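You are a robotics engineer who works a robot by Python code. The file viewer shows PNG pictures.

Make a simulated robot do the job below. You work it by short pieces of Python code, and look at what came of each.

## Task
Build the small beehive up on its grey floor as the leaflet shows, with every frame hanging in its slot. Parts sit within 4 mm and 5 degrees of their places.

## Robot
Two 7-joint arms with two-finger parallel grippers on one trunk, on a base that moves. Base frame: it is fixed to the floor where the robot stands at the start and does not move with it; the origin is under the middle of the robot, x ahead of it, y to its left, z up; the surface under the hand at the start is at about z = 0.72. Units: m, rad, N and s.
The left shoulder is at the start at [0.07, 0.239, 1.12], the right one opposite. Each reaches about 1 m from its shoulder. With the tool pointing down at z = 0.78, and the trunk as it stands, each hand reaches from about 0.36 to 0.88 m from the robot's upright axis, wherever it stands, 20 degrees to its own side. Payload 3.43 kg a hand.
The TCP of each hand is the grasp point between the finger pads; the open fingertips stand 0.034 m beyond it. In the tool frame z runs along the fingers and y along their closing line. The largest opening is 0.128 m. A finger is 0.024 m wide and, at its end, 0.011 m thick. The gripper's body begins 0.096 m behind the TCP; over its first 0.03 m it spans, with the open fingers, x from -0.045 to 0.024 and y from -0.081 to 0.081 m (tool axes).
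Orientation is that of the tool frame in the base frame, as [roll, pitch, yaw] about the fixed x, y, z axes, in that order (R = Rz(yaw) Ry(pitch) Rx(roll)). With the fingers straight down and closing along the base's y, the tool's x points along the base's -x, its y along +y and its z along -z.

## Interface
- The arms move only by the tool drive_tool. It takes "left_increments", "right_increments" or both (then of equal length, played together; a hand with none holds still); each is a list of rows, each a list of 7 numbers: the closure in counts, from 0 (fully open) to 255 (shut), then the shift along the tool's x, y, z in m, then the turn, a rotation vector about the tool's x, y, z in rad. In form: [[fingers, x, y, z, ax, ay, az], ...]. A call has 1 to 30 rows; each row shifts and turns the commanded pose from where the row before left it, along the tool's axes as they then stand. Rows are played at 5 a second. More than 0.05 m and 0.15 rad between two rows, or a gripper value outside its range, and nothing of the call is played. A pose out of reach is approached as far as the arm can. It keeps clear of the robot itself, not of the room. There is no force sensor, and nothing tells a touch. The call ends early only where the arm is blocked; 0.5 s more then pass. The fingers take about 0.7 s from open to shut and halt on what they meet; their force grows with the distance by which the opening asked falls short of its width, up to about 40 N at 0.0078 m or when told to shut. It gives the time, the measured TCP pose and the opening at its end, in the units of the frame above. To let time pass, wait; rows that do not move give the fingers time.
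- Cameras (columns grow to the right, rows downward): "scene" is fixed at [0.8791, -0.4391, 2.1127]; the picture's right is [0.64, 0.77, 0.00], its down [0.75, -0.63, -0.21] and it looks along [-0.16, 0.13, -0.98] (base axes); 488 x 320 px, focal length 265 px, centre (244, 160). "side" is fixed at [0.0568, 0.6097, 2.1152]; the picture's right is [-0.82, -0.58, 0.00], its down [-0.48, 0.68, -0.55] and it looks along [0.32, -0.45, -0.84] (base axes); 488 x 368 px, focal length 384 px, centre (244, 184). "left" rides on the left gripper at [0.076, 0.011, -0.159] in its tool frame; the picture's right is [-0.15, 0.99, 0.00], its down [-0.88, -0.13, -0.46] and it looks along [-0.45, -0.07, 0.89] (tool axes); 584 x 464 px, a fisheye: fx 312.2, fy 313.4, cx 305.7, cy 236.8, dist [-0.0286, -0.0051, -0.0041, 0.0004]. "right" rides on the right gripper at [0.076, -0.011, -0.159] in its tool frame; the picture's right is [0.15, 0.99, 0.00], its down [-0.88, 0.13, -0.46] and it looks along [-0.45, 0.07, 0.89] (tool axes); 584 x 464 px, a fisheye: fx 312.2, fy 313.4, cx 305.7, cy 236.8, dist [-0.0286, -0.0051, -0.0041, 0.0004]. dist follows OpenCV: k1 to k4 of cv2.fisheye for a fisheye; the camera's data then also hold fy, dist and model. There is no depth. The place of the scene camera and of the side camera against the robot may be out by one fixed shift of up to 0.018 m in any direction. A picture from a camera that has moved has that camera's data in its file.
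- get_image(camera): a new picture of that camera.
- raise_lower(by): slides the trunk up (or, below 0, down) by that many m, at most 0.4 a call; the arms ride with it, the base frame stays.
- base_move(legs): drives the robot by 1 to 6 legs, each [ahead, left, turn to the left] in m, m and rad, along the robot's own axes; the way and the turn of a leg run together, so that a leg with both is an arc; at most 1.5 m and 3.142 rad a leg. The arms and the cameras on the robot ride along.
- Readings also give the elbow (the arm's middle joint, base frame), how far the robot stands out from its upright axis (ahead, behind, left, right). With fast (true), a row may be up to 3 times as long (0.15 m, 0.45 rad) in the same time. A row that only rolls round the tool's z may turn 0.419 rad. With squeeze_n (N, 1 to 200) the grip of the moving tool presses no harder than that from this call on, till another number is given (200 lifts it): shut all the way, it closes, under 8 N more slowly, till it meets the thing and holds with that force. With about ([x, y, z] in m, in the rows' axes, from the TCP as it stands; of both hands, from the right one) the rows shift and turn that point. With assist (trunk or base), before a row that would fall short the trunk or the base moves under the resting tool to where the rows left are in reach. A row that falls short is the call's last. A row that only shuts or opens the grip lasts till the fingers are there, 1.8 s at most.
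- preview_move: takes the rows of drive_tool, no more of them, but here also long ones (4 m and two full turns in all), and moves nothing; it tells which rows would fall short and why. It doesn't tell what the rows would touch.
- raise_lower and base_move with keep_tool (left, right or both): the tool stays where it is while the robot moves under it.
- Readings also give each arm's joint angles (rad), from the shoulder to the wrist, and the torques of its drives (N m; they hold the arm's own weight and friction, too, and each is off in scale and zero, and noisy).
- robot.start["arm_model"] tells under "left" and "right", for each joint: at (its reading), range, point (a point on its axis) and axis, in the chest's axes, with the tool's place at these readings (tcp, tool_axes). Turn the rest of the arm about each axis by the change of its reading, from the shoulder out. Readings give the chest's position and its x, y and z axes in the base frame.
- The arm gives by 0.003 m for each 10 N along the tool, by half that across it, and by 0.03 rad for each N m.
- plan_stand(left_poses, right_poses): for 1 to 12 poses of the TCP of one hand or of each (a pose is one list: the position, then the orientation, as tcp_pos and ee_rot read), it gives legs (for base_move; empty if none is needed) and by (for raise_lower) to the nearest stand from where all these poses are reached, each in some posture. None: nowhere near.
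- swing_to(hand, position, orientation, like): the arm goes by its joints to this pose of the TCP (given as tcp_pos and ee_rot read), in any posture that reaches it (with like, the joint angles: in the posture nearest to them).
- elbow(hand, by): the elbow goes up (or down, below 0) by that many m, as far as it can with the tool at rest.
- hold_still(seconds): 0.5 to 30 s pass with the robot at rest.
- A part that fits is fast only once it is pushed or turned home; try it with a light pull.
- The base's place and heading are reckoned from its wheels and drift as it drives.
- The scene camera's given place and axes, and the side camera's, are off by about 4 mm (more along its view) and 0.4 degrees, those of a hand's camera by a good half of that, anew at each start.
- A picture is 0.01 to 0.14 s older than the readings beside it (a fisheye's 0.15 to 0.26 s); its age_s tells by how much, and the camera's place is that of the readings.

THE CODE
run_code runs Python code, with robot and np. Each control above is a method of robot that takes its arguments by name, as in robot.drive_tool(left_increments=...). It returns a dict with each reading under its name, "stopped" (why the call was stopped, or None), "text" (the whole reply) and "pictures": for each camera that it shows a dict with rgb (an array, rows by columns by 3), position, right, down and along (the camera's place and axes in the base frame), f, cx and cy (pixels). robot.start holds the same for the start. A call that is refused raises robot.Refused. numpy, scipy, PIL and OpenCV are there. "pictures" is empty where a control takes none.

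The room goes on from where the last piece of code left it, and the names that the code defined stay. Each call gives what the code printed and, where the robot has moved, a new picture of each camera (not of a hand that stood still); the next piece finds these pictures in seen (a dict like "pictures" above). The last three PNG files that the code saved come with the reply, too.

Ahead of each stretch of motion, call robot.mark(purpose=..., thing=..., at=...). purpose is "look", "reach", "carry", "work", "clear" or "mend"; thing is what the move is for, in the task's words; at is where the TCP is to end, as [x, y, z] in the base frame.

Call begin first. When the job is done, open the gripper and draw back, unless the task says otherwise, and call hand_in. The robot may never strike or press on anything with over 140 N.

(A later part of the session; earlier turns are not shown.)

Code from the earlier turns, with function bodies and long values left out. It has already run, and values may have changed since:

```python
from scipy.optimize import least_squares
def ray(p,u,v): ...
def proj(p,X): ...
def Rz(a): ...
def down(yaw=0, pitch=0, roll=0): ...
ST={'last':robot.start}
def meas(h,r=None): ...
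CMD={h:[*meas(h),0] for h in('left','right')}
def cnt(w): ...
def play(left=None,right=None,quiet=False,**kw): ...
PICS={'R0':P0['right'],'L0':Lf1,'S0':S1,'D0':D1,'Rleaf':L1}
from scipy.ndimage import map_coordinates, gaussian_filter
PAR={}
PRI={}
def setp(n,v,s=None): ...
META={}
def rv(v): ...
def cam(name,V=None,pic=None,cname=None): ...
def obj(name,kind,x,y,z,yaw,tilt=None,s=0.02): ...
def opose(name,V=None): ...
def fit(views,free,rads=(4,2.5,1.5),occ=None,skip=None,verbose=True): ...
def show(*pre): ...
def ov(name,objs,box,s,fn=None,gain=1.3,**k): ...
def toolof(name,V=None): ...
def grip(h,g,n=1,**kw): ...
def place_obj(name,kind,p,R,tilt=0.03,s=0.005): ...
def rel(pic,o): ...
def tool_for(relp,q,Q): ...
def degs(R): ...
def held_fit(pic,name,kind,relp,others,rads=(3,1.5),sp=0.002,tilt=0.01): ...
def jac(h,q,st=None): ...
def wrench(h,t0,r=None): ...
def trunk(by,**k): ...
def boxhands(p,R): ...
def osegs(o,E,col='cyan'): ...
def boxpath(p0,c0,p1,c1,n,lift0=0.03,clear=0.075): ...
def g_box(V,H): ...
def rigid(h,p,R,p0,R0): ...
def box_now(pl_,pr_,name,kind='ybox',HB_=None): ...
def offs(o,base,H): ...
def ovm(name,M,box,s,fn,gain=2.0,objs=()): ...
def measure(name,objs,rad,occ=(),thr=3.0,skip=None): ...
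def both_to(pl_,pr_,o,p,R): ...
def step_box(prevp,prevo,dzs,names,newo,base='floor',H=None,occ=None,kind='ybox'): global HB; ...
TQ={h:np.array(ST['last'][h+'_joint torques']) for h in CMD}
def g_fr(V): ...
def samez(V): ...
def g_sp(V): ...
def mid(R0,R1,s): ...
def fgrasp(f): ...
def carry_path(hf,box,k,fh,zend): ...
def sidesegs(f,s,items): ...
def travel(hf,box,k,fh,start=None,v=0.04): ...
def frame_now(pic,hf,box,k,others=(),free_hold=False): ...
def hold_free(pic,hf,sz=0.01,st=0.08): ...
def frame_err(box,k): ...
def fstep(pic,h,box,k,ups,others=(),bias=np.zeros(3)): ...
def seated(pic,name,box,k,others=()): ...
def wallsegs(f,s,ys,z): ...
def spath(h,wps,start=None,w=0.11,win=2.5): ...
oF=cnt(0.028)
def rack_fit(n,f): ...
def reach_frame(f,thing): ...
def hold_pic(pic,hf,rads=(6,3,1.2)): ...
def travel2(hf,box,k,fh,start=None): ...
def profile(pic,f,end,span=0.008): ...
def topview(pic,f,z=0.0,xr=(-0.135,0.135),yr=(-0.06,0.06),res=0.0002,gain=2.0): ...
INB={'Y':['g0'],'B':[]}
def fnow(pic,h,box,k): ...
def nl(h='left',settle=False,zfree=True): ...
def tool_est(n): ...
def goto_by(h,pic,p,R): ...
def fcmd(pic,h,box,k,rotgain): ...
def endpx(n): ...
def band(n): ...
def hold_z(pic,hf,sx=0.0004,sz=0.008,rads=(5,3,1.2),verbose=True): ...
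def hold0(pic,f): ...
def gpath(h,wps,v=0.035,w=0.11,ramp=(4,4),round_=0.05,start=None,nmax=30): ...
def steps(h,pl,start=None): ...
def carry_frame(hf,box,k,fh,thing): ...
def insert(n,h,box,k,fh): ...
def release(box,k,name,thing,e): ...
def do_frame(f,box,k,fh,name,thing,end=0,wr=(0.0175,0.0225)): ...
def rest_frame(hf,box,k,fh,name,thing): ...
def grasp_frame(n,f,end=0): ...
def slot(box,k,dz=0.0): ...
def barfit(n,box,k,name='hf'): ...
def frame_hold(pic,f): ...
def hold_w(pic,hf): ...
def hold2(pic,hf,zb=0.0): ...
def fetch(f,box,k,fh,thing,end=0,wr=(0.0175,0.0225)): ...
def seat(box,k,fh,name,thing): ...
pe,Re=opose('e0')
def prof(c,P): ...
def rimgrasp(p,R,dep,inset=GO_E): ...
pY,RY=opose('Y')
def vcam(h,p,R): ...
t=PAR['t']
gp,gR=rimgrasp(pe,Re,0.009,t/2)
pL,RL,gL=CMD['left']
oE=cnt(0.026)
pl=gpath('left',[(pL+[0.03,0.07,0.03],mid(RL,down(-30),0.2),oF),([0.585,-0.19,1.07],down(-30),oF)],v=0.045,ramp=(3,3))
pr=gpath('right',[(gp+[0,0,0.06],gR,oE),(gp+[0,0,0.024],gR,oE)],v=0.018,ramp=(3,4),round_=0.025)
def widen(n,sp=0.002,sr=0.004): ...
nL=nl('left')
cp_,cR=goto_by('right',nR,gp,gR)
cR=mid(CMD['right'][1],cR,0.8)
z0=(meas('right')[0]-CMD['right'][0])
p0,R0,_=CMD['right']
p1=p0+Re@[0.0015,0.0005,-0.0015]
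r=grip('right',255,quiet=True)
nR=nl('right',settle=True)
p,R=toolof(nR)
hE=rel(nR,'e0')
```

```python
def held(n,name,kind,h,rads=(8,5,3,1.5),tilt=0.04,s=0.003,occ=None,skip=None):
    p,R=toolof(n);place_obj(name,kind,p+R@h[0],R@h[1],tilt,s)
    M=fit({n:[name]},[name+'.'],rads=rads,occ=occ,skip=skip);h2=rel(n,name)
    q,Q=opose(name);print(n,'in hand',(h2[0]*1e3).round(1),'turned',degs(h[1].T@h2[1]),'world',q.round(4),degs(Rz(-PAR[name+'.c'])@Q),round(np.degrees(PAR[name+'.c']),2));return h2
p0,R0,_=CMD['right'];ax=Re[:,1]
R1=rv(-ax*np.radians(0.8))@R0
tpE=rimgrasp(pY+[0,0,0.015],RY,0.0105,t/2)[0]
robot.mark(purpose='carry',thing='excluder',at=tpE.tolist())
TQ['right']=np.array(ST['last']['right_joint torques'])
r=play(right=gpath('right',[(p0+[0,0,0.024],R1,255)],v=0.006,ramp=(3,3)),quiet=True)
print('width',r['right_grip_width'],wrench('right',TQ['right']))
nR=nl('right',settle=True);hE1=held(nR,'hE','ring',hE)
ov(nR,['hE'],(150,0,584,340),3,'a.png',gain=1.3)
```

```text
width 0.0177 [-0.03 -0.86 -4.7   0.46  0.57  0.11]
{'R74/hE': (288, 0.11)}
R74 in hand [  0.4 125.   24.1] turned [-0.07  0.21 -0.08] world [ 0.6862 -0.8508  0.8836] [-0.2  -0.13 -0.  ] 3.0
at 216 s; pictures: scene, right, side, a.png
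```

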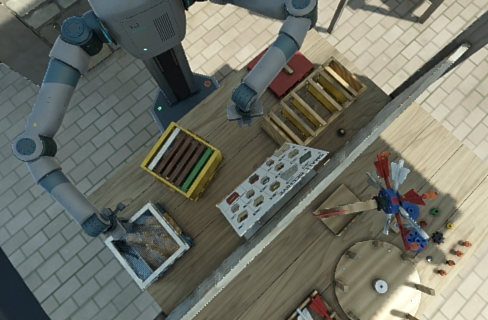

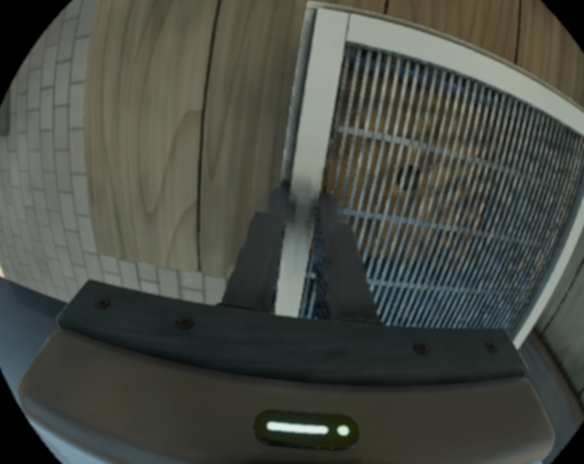

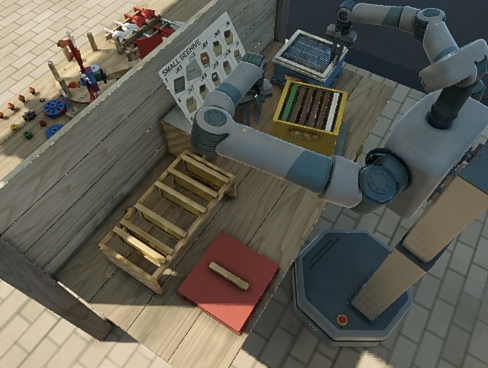

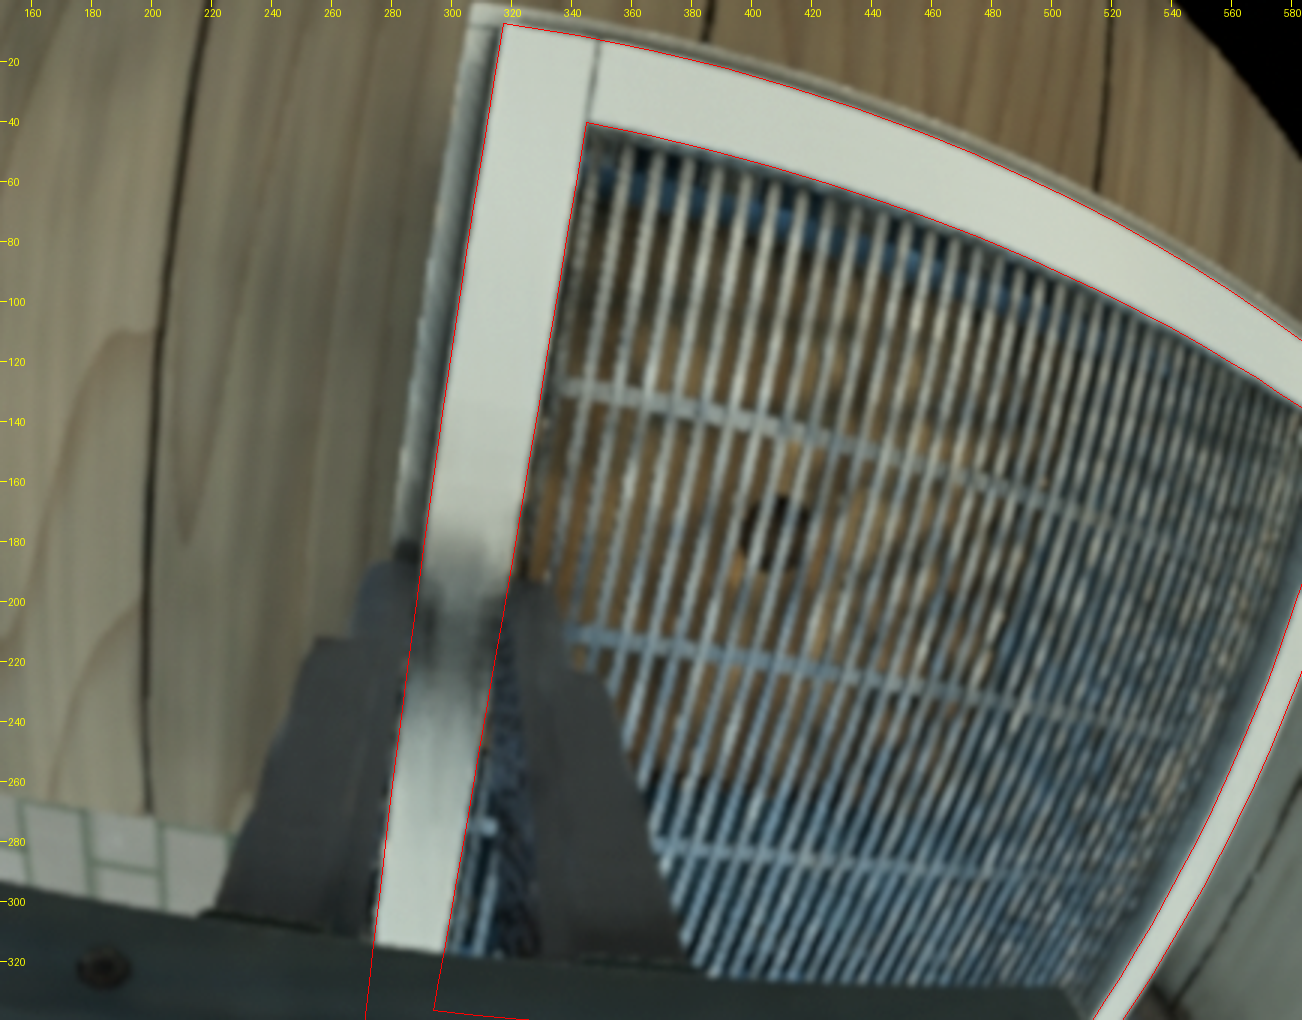

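```python
def cmd_for(h,n,hh,q,Q):
    p,R=tool_est(n);tp,tR=tool_for(hh,q,Q);cp0,cR0=META[n]['cmd']
    return cp0+(tp-p),tR@R.T@cR0
p0,R0,_=CMD['right']
cp_,cR=cmd_for('right',nR,hE1,pY+[0,0,0.042],RY)
w=[(np.r_[p0[:2]+[-0.005,0.008],cp_[2]+0.018],R0,255),(cp_+[0,0,0.016],cR,255),(cp_,cR,255)]
pl=gpath('right',w,v=0.021,ramp=(6,6),round_=0.05);print(steps('right',pl));print(np.array([x[0] for x in pl]).round(3).tolist())
r=play(right=pl,quiet=True);print('width',r['right_grip_width'],r['stopped'])
nR=nl('right',settle=True);nL=nl('left');hE2=held(nR,'hE','ring',hE1)
ov(nR,['hE','Y'],(100,0,584,340),2.8,'a.png',gain=1.3);ov(nL,['hE','Y'],(0,60,300,360),3.5,'b.png',gain=1.3)
```

```text
(30, np.float64(0.0205), np.float64(0.014))
[[0.562, -0.86, 0.907], [0.561, -0.86, 0.91], [0.561, -0.859, 0.917], [0.561, -0.858, 0.93], [0.56, -0.857, 0.947], [0.559, -0.855, 0.967], [0.557, -0.853, 0.987], [0.554, -0.848, 1.003], [0.548, -0.837, 1.011], [0.539, -0.822, 1.014], [0.528, -0.804, 1.014], [0.518, -0.787, 1.014], [0.507, -0.769, 1.014], [0.497, -0.751, 1.013], [0.486, -0.734, 1.013], [0.476, -0.716, 1.013], [0.465, -0.698, 1.013], [0.455, -0.681, 1.013], [0.445, -0.663, 1.013], [0.434, -0.646, 1.013], [0.424, -0.628, 1.013], [0.413, -0.61, 1.013], [0.403, -0.593, 1.012], [0.392, -0.575, 1.012], [0.382, -0.558, 1.012], [0.374, -0.544, 1.011], [0.369, -0.536, 1.007], [0.369, -0.536, 1.0], [0.369, -0.536, 0.997], [0.369, -0.536, 0.996]]
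width 0.0177 None
{'R75/hE': (289, 0.12)}
R75 in hand [  0.4 125.   24.4] turned [ 0.09  0.09 -0.02] world [ 0.4869 -0.4972  0.9742] [ 0.16 -0.13  0.  ] 17.37
at 223 s; pictures: scene, right, side, a.png, b.png
```

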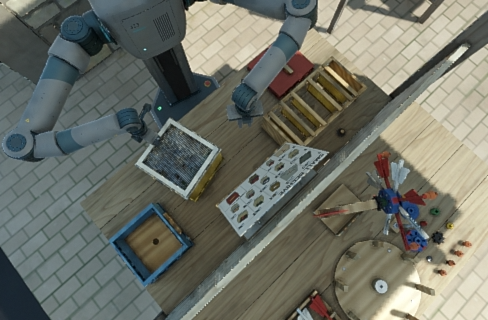

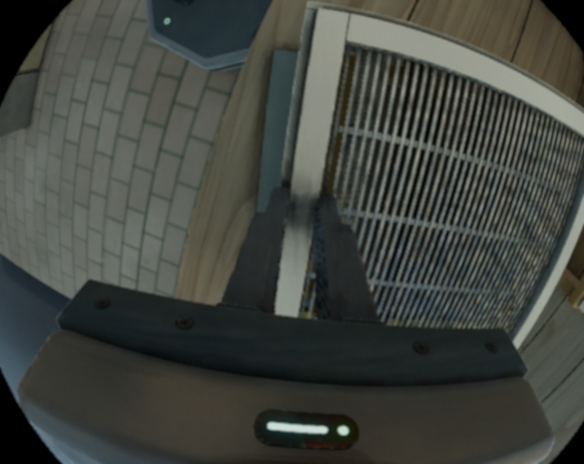

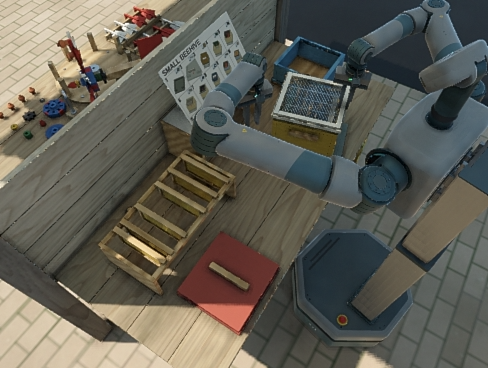

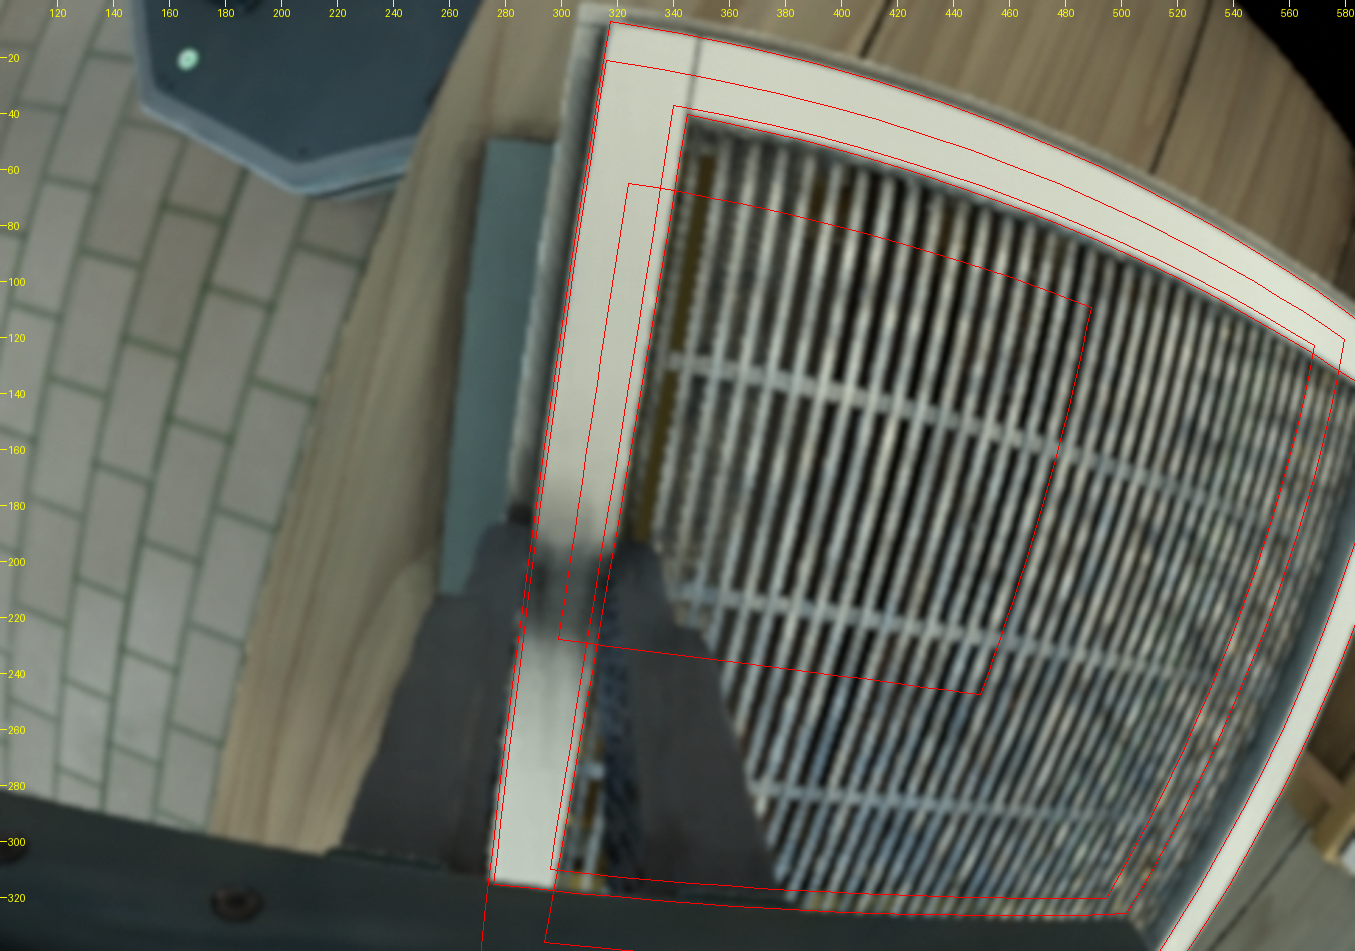

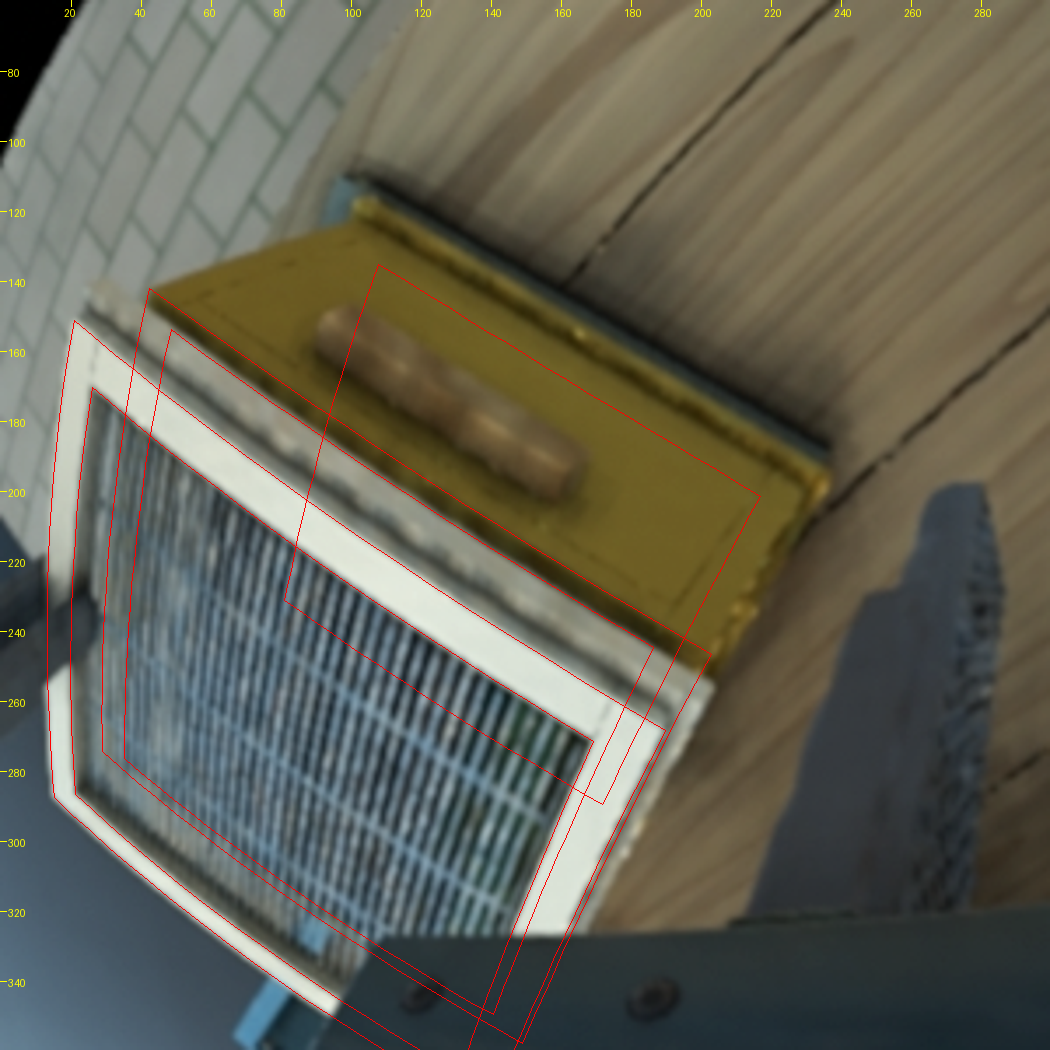

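```python
import cv2
def gray(n):
    g=cv2.cvtColor(PICS[n]['rgb'],cv2.COLOR_RGB2GRAY).astype(np.float32);g=np.log(g+8);g=gaussian_filter(g,0.7)-gaussian_filter(g,5)
    return np.clip(128+g*500,0,255).astype(np.uint8)
def polymask(n,P3):
    c=cam(n);pts=np.concatenate([proj(c,np.array(a)+np.linspace(0,1,12)[:,None]*(np.array(b)-np.array(a))) for a,b in zip(P3,list(P3[1:])+[P3[0]])])
    m=np.zeros(PICS[n]['rgb'].shape[:2],np.uint8);cv2.fillPoly(m,[pts.round().astype(np.int32)],255);return m
def onplane(c,u,v,p,nrm):
    o,d=ray(c,u,v);return o+d*((p-o)@nrm)/(d@nrm)
def track(ref,new,regions,sig=0.25):
    """pose of picture new from still features of picture ref; regions: (mask, plane point, normal)"""
    g0,g1=gray(ref),gray(new);c0=cam(ref);X=[];U=[]
    for m,pp,nr in regions:
        f=cv2.goodFeaturesToTrack(g0,60,0.02,7,mask=m,blockSize=7)
        if f is None: continue
        X3=np.array([onplane(c0,u,v,pp,nr) for u,v in f[:,0]]);g=proj(cam(new),X3).astype(np.float32)[:,None]
        f1,st_,er=cv2.calcOpticalFlowPyrLK(g0,g1,f,g.copy(),winSize=(15,15),maxLevel=1,flags=cv2.OPTFLOW_USE_INITIAL_FLOW)
        ok=(st_[:,0]==1)&(er[:,0]<22);X+=list(X3[ok]);U+=list(f1[ok,0])
    X,U=np.array(X),np.array(U);names=[f'pic.{new}.{i}' for i in range(6)];sg=np.array([PRI[k][1] for k in names]);mu=np.array([PRI[k][0] for k in names])
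    def res(x):
        V=dict(PAR);V.update(zip(names,mu+x*sg));return np.r_[((proj(cam(new,V),X)-U)/sig).ravel(),x]
    s=least_squares(res,np.zeros(6),loss='soft_l1',f_scale=1.5);PAR.update(zip(names,map(float,mu+s.x*sg)))
    print('track',len(X),'rms px',round(float(np.median(np.abs(s.fun[:-6]))*sig),2),((mu+s.x*sg)*1e3).round(1))
def hive_regions(ref,ztop=-0.025):
    pY,RY=opose('Y');hx,hy=PAR['L']/2,PAR['W']/2
    wall=polymask(ref,[pY+RY@v for v in([-hx,hy,ztop],[hx,hy,ztop],[hx,hy,-0.17],[-hx,hy,-0.17])])
    tab=np.zeros_like(wall);cv2.fillPoly(tab,[np.array([[150,70],[260,10],[400,10],[360,100],[380,170],[250,180],[160,110]])],255)
    return [(wall,pY+RY@[0,hy+0.003,0],RY[:,1]),(tab,np.array([0,0,0.72]),np.array([0,0,1.]))]
def follow(ref,new,regions):
    for i in range(6): setp(f'pic.{new}.{i}',PAR[f'pic.{ref}.{i}'],0.0007 if i<3 else 0.0015)
    track(ref,new,regions)
REGL=hive_regions('L71')
def both_fit(nR,nL,name,kind,h,base,ref='L71',regs=None,extraR=(),H=0.0,rads=(3,2,1.2),skip=None):
    follow(ref,nL,regs or REGL);widen(nR,0.003,0.005)
    p,R=toolof(nR);place_obj(name,kind,p+R@h[0],R@h[1],0.02,0.01)
    keep={k:PRI[k] for k in PRI if k.startswith(f'pic.{nL}.')}
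    for k in keep: PRI[k]=(PAR[k],None)
    fit({nR:[name,*extraR],nL:[name]},['pic.',name+'.'],rads=rads,skip=skip);PRI.update(keep);show(f'pic.{nR}.',name+'.')
    offs(name,base,H);return rel(nR,name)
hE2=both_fit(nR,nL,'hE','ring',hE2,'Y',H=0.022)
ov(nR,['hE','floor'],(200,0,400,240),4,'a.png',gain=1.3);ov(nL,['hE'],(0,100,240,360),4,'b.png',gain=1.3)
```

```text
track 58 rms px 0.24 [ 1.7  0.1  0.3  0.6  1.8 -0.4]
{'R75/hE': (289, 0.12), 'L76/hE': (305, 0.12)}
pic.R75.0=0.5(0.7) pic.R75.1=1.3(0.8) pic.R75.2=0.9(0.9) pic.R75.3=0.03(0.20) pic.R75.4=0.00(0.20) pic.R75.5=-0.07(0.14)
hE.x=487.3(0.2) hE.y=-496.1(0.7) hE.z=975.2(0.6) hE.a=0.17(0.10) hE.b=-0.11(0.18) hE.c=17.30(0.13)
hE top [-0.6 -0.6 44. ] bottom [-0.5 -0.5 22. ] rot [ 0.17 -0.11 -0.35]
at 223 s; pictures: a.png, b.png
```

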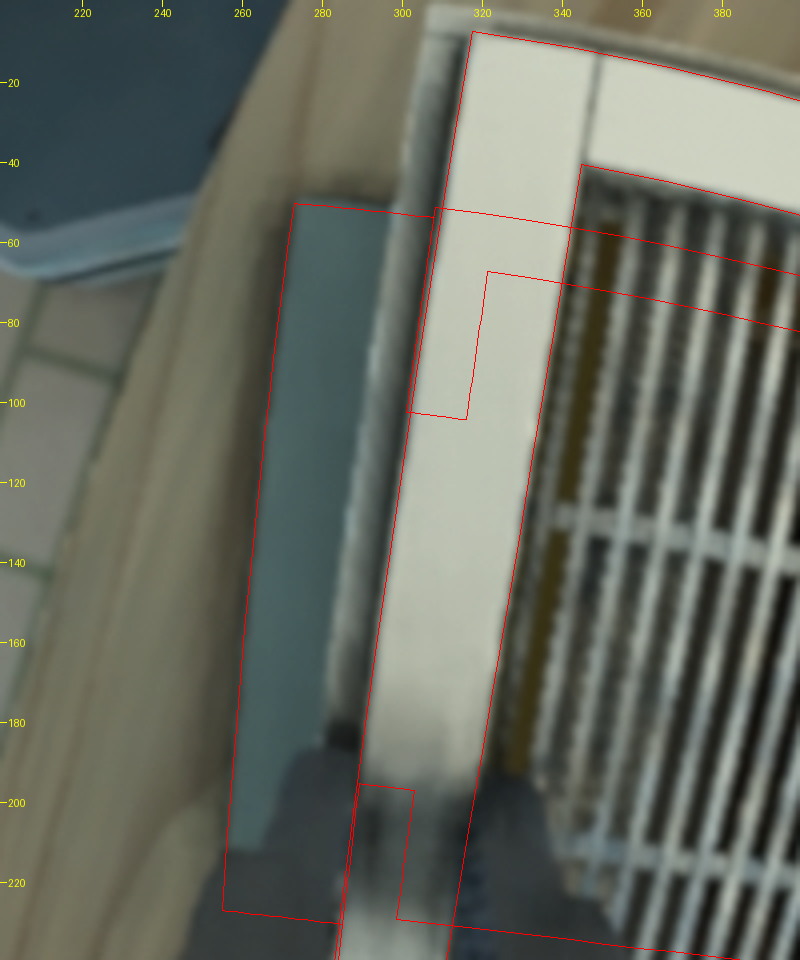

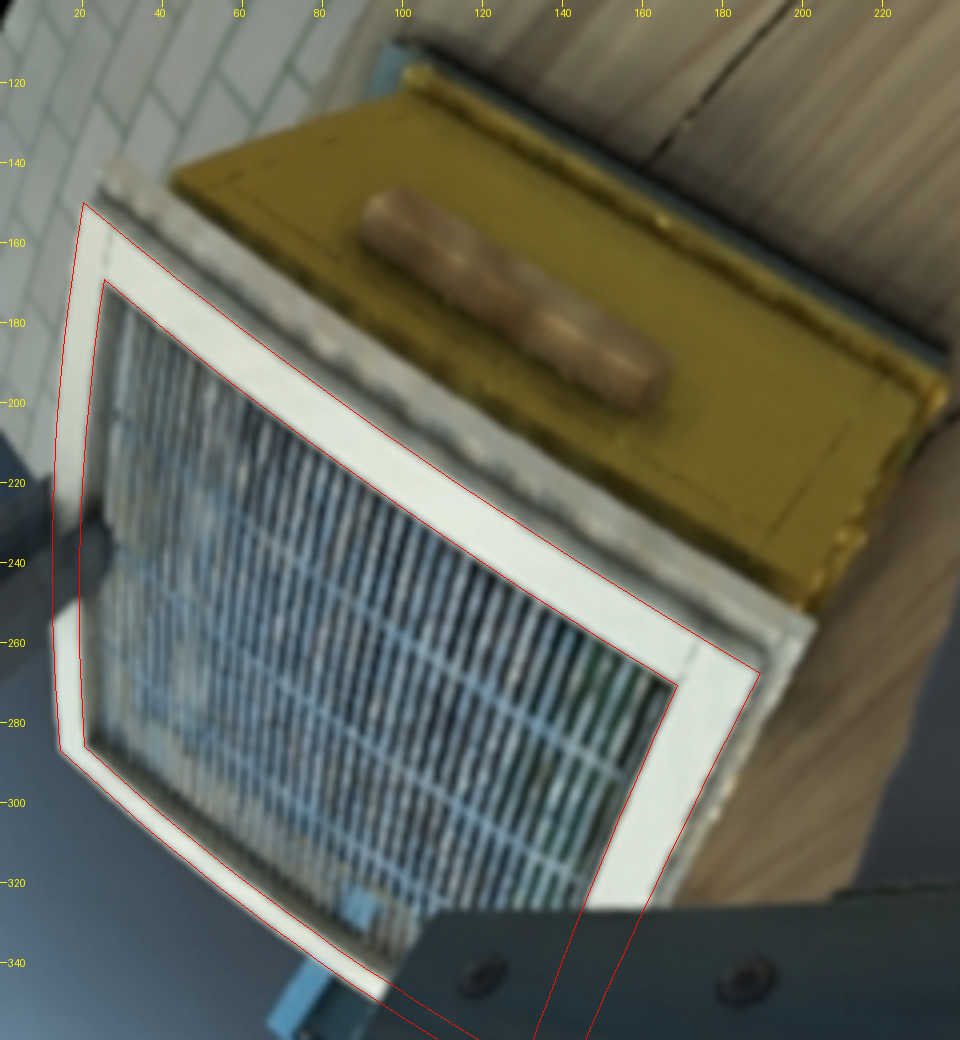

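```python
def sideprof(n,o,xs,z0=0.005,z1=-0.04,offsets=(0.0,0.0075),thr=2.0):
    c=cam(n);p,R=opose(o);zz=np.arange(z0,z1,-0.0005)
    for off in offsets:
        P=np.array([[p+R@[x,PAR['W']/2+off,z] for x in xs] for z in zz]);A=prof(c,P).mean(1);g=np.linalg.norm(A[2:]-A[:-2],axis=1)
        print(n,off,[(round(zz[i+1]*1e3,1),round(g[i])) for i in range(1,len(g)-1) if g[i]>=g[i-1] and g[i]>g[i+1] and g[i]>thr])
sideprof(nL,'hE',np.linspace(0.0,0.11,50))
skipF=lambda n,o,i:o=='floor' and i not in(9,14)
hE2=both_fit(nR,nL,'hE','ring',hE2,'Y',H=0.025,extraR=['floor'],skip=skipF)
cp_,cR=cmd_for('right',nR,hE2,pY+[0,0,0.029],RY)
print((cp_-CMD['right'][0])*1e3,degs(cR@CMD['right'][1].T))
r=play(right=gpath('right',[(cp_,cR,255)],v=0.006,ramp=(2,2)),quiet=True)
nR=nl('right',settle=True);nL=nl('left')
hE2=both_fit(nR,nL,'hE','ring',hE2,'Y',H=0.025,extraR=['floor'],skip=skipF)
ov(nL,['hE'],(0,100,240,360),4,'b.png',gain=1.3)
```

```text
L76 0.0 [(np.float64(0.0), 31), (np.float64(-6.5), 14), (np.float64(-12.5), 15), (np.float64(-32.5), 26)]
L76 0.0075 [(np.float64(3.0), 14), (np.float64(-2.5), 15), (np.float64(-22.0), 27), (np.float64(-33.5), 8)]
track 58 rms px 0.24 [ 1.7  0.1  0.3  0.6  1.8 -0.4]
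{'R75/hE': (289, 0.13), 'R75/floor': (67, 0.1), 'L76/hE': (305, 0.13)}
pic.R75.0=0.6(0.4) pic.R75.1=1.5(0.8) pic.R75.2=0.6(0.7) pic.R75.3=-0.23(0.12) pic.R75.4=0.06(0.07) pic.R75.5=-0.05(0.11)
hE.x=487.3(0.2) hE.y=-496.6(0.5) hE.z=974.8(0.5) hE.a=0.09(0.09) hE.b=-0.06(0.15) hE.c=17.31(0.11)
hE top [-0.7 -1.1 43.6] bottom [-0.7 -1.  18.6] rot [ 0.09 -0.06 -0.34]
[  0.5779   0.5562 -14.4571] [-0.11  0.03  0.34]
track 62 rms px 0.23 [ 2.6 -0.4  0.7  1.5  3.8 -0.7]
{'R77/hE': (289, 0.13), 'R77/floor': (70, 0.11), 'L78/hE': (311, 0.16)}
pic.R77.0=0.0(0.4) pic.R77.1=0.4(0.8) pic.R77.2=0.4(0.7) pic.R77.3=-0.10(0.12) pic.R77.4=0.10(0.07) pic.R77.5=-0.02(0.11)
hE.x=488.2(0.2) hE.y=-496.5(0.5) hE.z=959.8(0.5) hE.a=0.11(0.09) hE.b=0.01(0.15) hE.c=17.87(0.10)
hE top [ 0.2 -1.3 28.6] bottom [ 0.2 -1.2  3.6] rot [0.11 0.01 0.22]
at 226 s; pictures: scene, right, side, b.png
```

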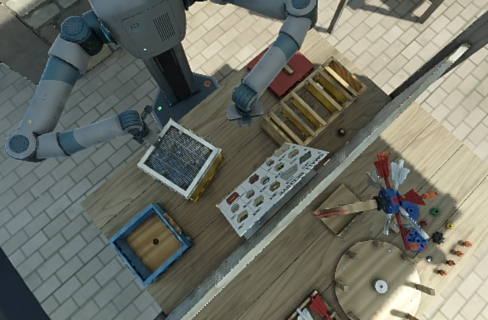

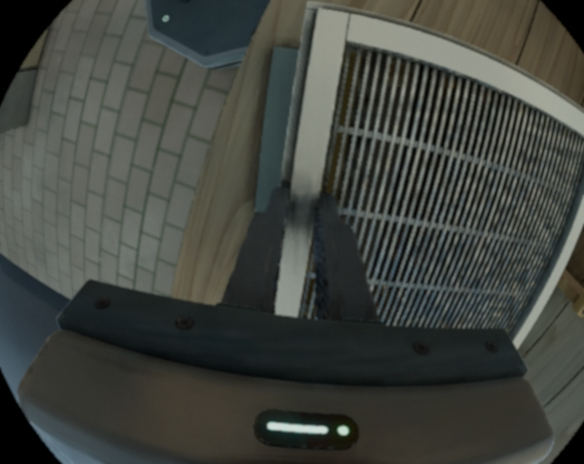

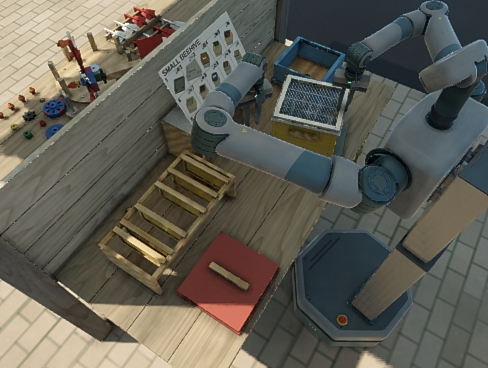

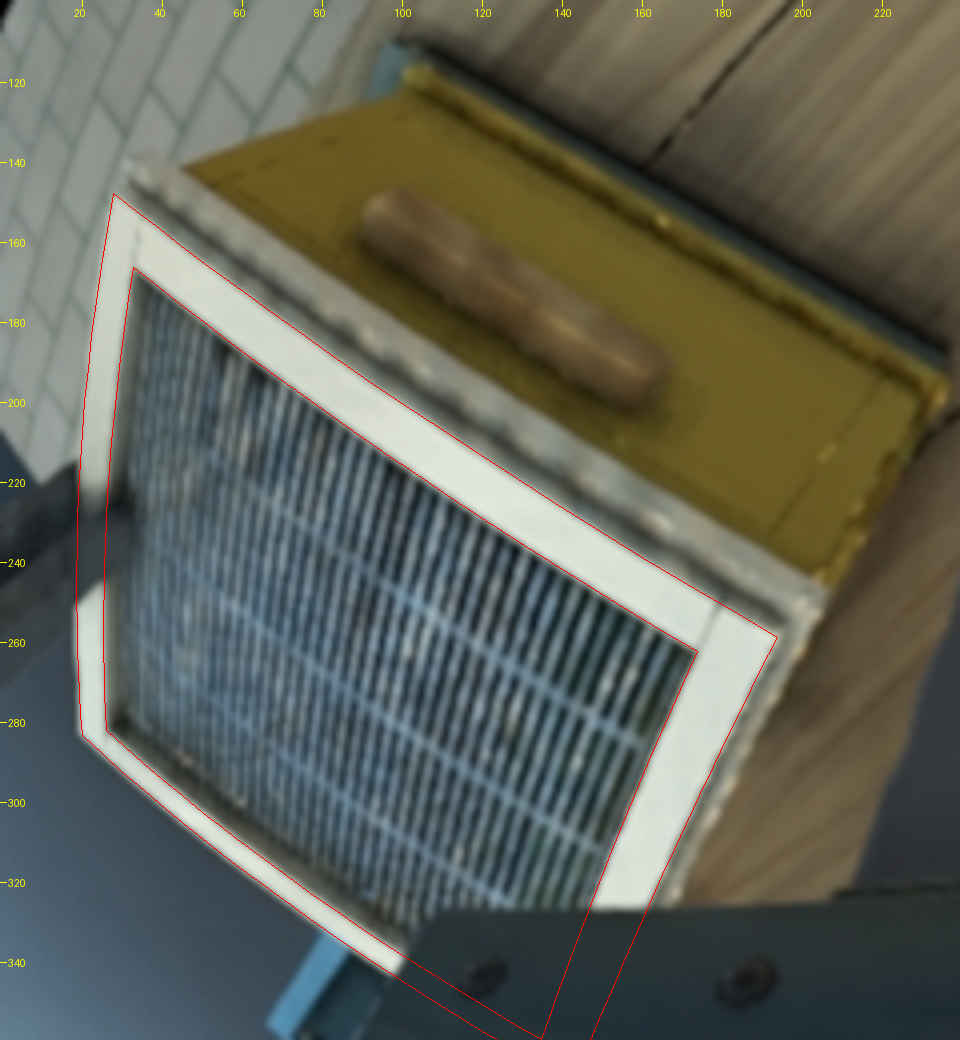

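```python
q,Q=opose('hE');tq=pY+RY@[0,-0.0002,0];Qt=Rz(np.radians(0.06))@RY
a=cmd_for('right',nR,hE2,tq+[0,0,0.025],Qt);b=cmd_for('right',nR,hE2,tq+[0,0,0.0175],Qt)
TQ['right']=np.array(ST['last']['right_joint torques'])
r=play(right=[(a[0],a[1],255),(a[0]-[0,0,0.002],a[1],255),(0.5*(a[0]+b[0])-[0,0,0.001],b[1],255),(b[0],b[1],255)],quiet=True)
nR=nl('right',settle=True);nL=nl('left');print(wrench('right',TQ['right']))
hE3=both_fit(nR,nL,'hE','ring',hE2,'Y',H=0.022,extraR=['floor'],skip=skipF);print((hE3[0]-hE2[0])*1e3,degs(hE2[1].T@hE3[1]))
ov(nL,['hE'],(0,100,240,360),4,'b.png',gain=1.3)
```

```text
[ 2.24 -1.03  0.76 -0.12  0.36 -0.03]
track 52 rms px 0.18 [ 1.9 -0.6  1.   2.2  2.5 -0.4]
{'R79/hE': (289, 0.12), 'R79/floor': (72, 0.11), 'L80/hE': (311, 0.15)}
pic.R79.0=-0.0(0.4) pic.R79.1=1.3(0.8) pic.R79.2=0.3(0.7) pic.R79.3=-0.08(0.12) pic.R79.4=-0.00(0.07) pic.R79.5=-0.02(0.11)
hE.x=487.6(0.2) hE.y=-494.8(0.4) hE.z=948.9(0.5) hE.a=-0.08(0.09) hE.b=-0.02(0.15) hE.c=17.75(0.10)
hE top [ 0.1  0.6 17.8] bottom [ 0.1  0.6 -4.2] rot [-0.08 -0.02  0.1 ]
[-0.0444 -0.0131  0.0178] [-0.06  0.09 -0.02]
at 227 s; pictures: scene, right, side, b.png
```

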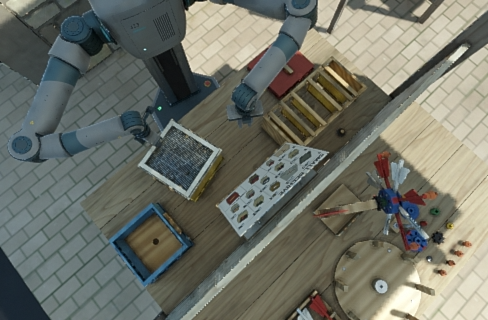

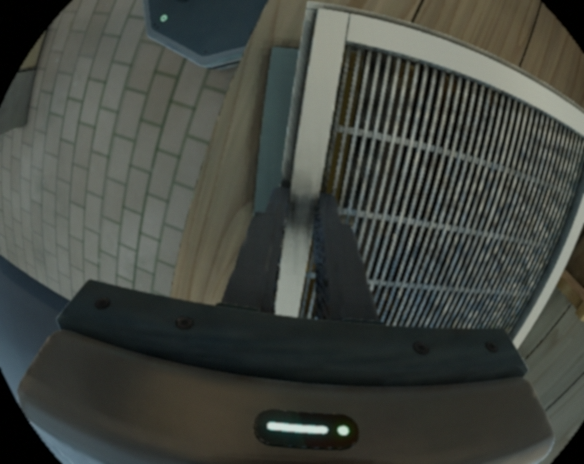

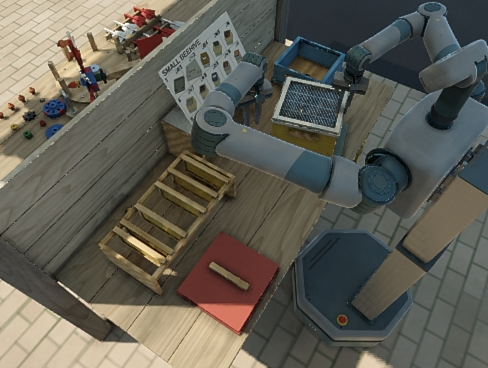

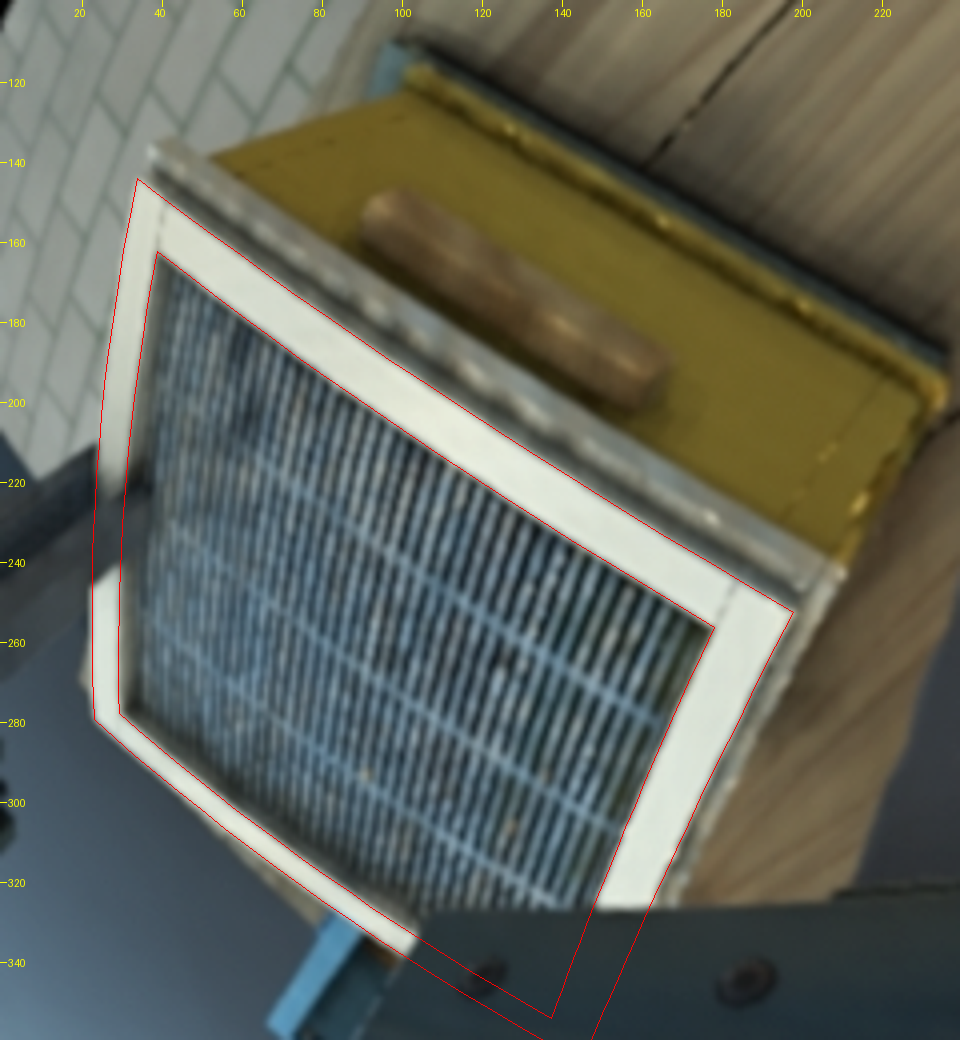

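```python
p0,R0,_=CMD['right'];R1=rv(RY[:,1]*np.radians(0.3))@R0
r=play(right=[(p0-[0,0,0.002],R0,255),(p0-[0,0,0.004],R1,255)],quiet=True)
nR=nl('right',settle=True);nL=nl('left');print(wrench('right',TQ['right']))
hE4=both_fit(nR,nL,'hE','ring',hE3,'Y',H=0.022,extraR=['floor'],skip=skipF);print((hE4[0]-hE3[0])*1e3,degs(hE3[1].T@hE4[1]))
```

```text
[ 0.51 -1.62  7.62  0.26  0.11 -0.01]
track 51 rms px 0.36 [0.6 0.8 2.6 3.1 1.8 0.7]
{'R81/hE': (290, 0.13), 'R81/floor': (72, 0.11), 'L82/hE': (312, 0.14)}
pic.R81.0=0.9(0.4) pic.R81.1=0.1(0.8) pic.R81.2=0.3(0.7) pic.R81.3=-0.06(0.12) pic.R81.4=0.14(0.07) pic.R81.5=0.11(0.11)
hE.x=487.8(0.2) hE.y=-495.0(0.4) hE.z=947.7(0.5) hE.a=0.05(0.09) hE.b=0.09(0.15) hE.c=17.78(0.10)
hE top [ 0.2  0.3 16.6] bottom [ 0.2  0.4 -5.4] rot [0.05 0.09 0.13]
[-0.0137  0.0639  0.5375] [-0.06  0.13 -0.02]
at 228 s; pictures: scene, side
```

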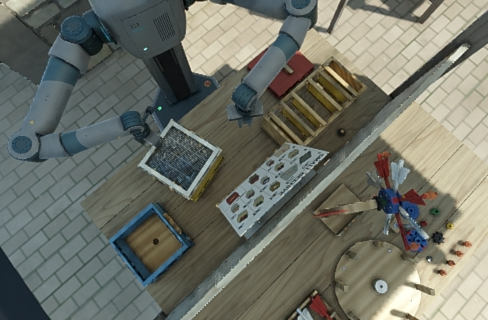

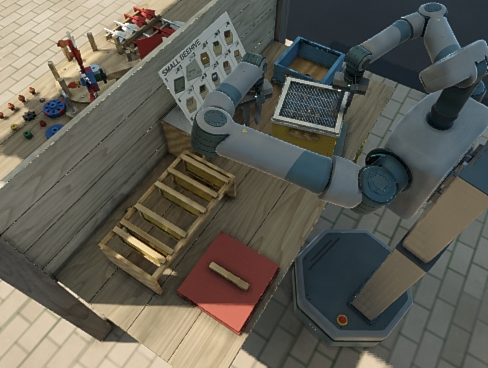

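```python
p0,R0,_=CMD['right'];oB=cnt(0.034)
robot.mark(purpose='clear',thing='excluder',at=(p0+[0,0,0.04]).tolist())
play(right=[(p0+[0,0,0.002],R0,cnt(0.026))]*3+[(p0+[0,0,u],R0,cnt(0.026)) for u in(0.008,0.022,0.036)],quiet=True)
nR=nl('right');nL=nl('left')
place_obj('E','ring',*opose('hE'),0.02,0.005);hh=rel(nR,'E')
both_fit(nR,nL,'E','ring',hh,'Y',H=0.022,extraR=['floor'],skip=skipF,rads=(5,3,2,1.2))
pE,RE=opose('E')
if abs(PAR['E.a'])<0.007 and abs(PAR['E.b'])<0.007 and pE[2]-pY[2]<0.018:
    obj('B0','bbox',pe[0],pe[1],pe[2]-0.0165,np.degrees(PAR['e0.c']),None,0.004)
    gp,gR=rimgrasp(*opose('B0'),0.042,t/2);p0,R0,_=CMD['right']
    pl=gpath('right',[([0.50,-0.765,1.005],mid(R0,gR,0.75),oB),(gp+[0,0,0.10],gR,oB),(gp+[0,0,0.058],gR,oB)],v=0.042,ramp=(3,4),round_=0.04);print(steps('right',pl))
    robot.mark(purpose='reach',thing='blue box',at=gp.tolist())
    play(right=pl,quiet=True);nR=nl('right',settle=True)
    M=fit({nR:['B0']},['B0.'],rads=(6,4,2,1.2),skip=lambda n,o,i:i>=8);show('B0.')
    ov(nR,['B0'],(150,0,584,340),3,'a.png',gain=1.5)
```

```text
track 50 rms px 0.24 [0.5 0.1 2.1 3.6 1.6 0. ]
{'R83/E': (425, 0.16), 'R83/floor': (58, 0.1), 'L84/E': (318, 0.16)}
pic.R83.0=0.4(0.4) pic.R83.1=0.6(0.7) pic.R83.2=-1.1(0.8) pic.R83.3=-0.05(0.11) pic.R83.4=0.07(0.07) pic.R83.5=0.01(0.11)
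E.x=487.3(0.2) E.y=-495.5(0.4) E.z=946.9(0.5) E.a=0.08(0.08) E.b=0.13(0.17) E.c=17.74(0.11)
E top [-0.4 -0.  15.7] bottom [-0.4  0.  -6.3] rot [0.08 0.13 0.09]
(14, np.float64(0.0418), np.float64(0.031))
{'R85/B0': (416, 0.15)}
B0.x=683.8(0.1) B0.y=-853.1(0.1) B0.z=845.8(0.2) B0.c=2.66(0.05)
at 234 s; pictures: scene, right, side, a.png
```

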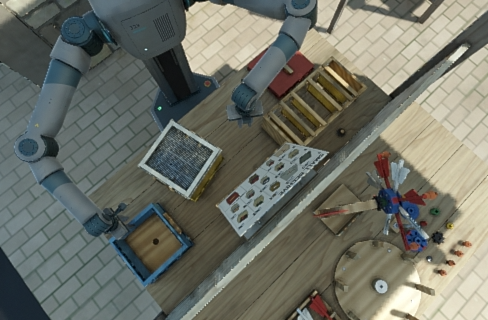

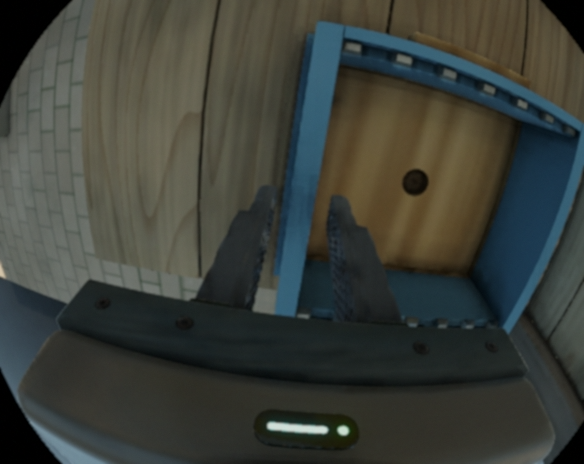

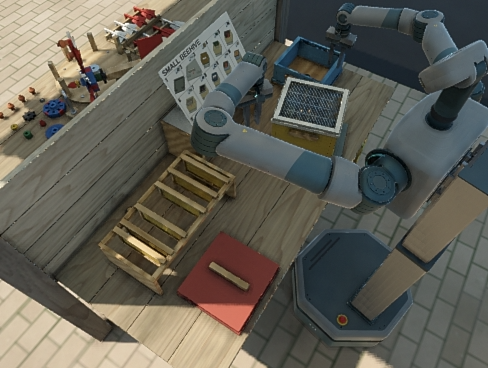

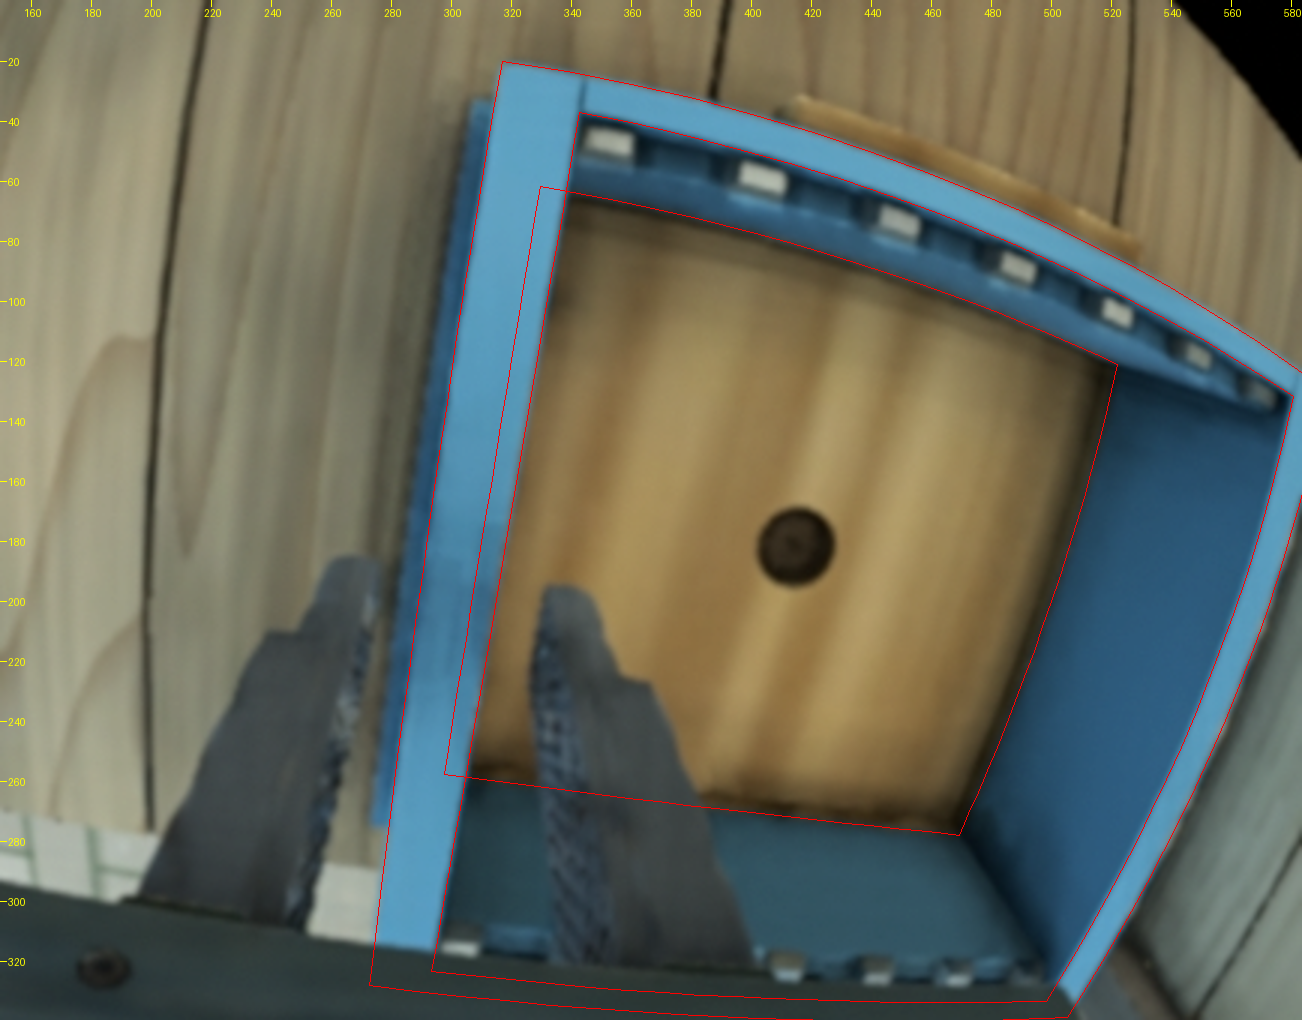

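```python
PRI['bH']=(0.1,0.005);fit({nR:['B0']},['B0.','bH'],rads=(2,1.2));show('B0.','bH');PRI['bH']=(PAR['bH'],None)
pB,RB=opose('B0');gp,gR=rimgrasp(pB,RB,0.044,t/2)
cp_,cR=goto_by('right',nR,gp,gR);cR=mid(CMD['right'][1],cR,0.8);print((cp_-CMD['right'][0])*1e3)
TQ['right']=np.array(ST['last']['right_joint torques'])
r=play(right=[(cp_+[0,0,u],cR,oB) for u in(0.048,0.032,0.016,0.005,0.0)],quiet=True);print(wrench('right',TQ['right']))
r=grip('right',255,quiet=True);print('width',r['right_grip_width'],'F',wrench('right',TQ['right']))
nR=nl('right',settle=True);widen(nR)
fit({nR:['B0']},['pic.'],rads=(5,3,2,1.2));show(f'pic.{nR}.')
hB=rel(nR,'B0');print(hB[0],degs(toolof(nR)[1]@gR.T))
ov(nR,['B0'],(150,0,584,340),3,'a.png',gain=1.5)
```

```text
{'R85/B0': (574, 0.14)}
B0.x=683.8(0.1) B0.y=-853.1(0.1) B0.z=845.7(0.2) B0.c=2.67(0.05)
bH=99.2(0.3)
[  0.6829  -1.7297 -60.3991]
[ 0.1   1.92  0.63 -0.43  0.08  0.04]
width 0.0175 F [ 5.38 -1.58 -0.37  0.35  1.42  0.11]
{'R86/B0': (352, 0.16)}
pic.R86.0=0.2(0.3) pic.R86.1=0.0(0.4) pic.R86.2=2.6(0.6) pic.R86.3=0.09(0.10) pic.R86.4=0.19(0.10) pic.R86.5=0.02(0.06)
[ 0.0036  0.125  -0.01  ] [ 0.32  0.28 -0.09]
at 236 s; pictures: scene, right, side, a.png
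```

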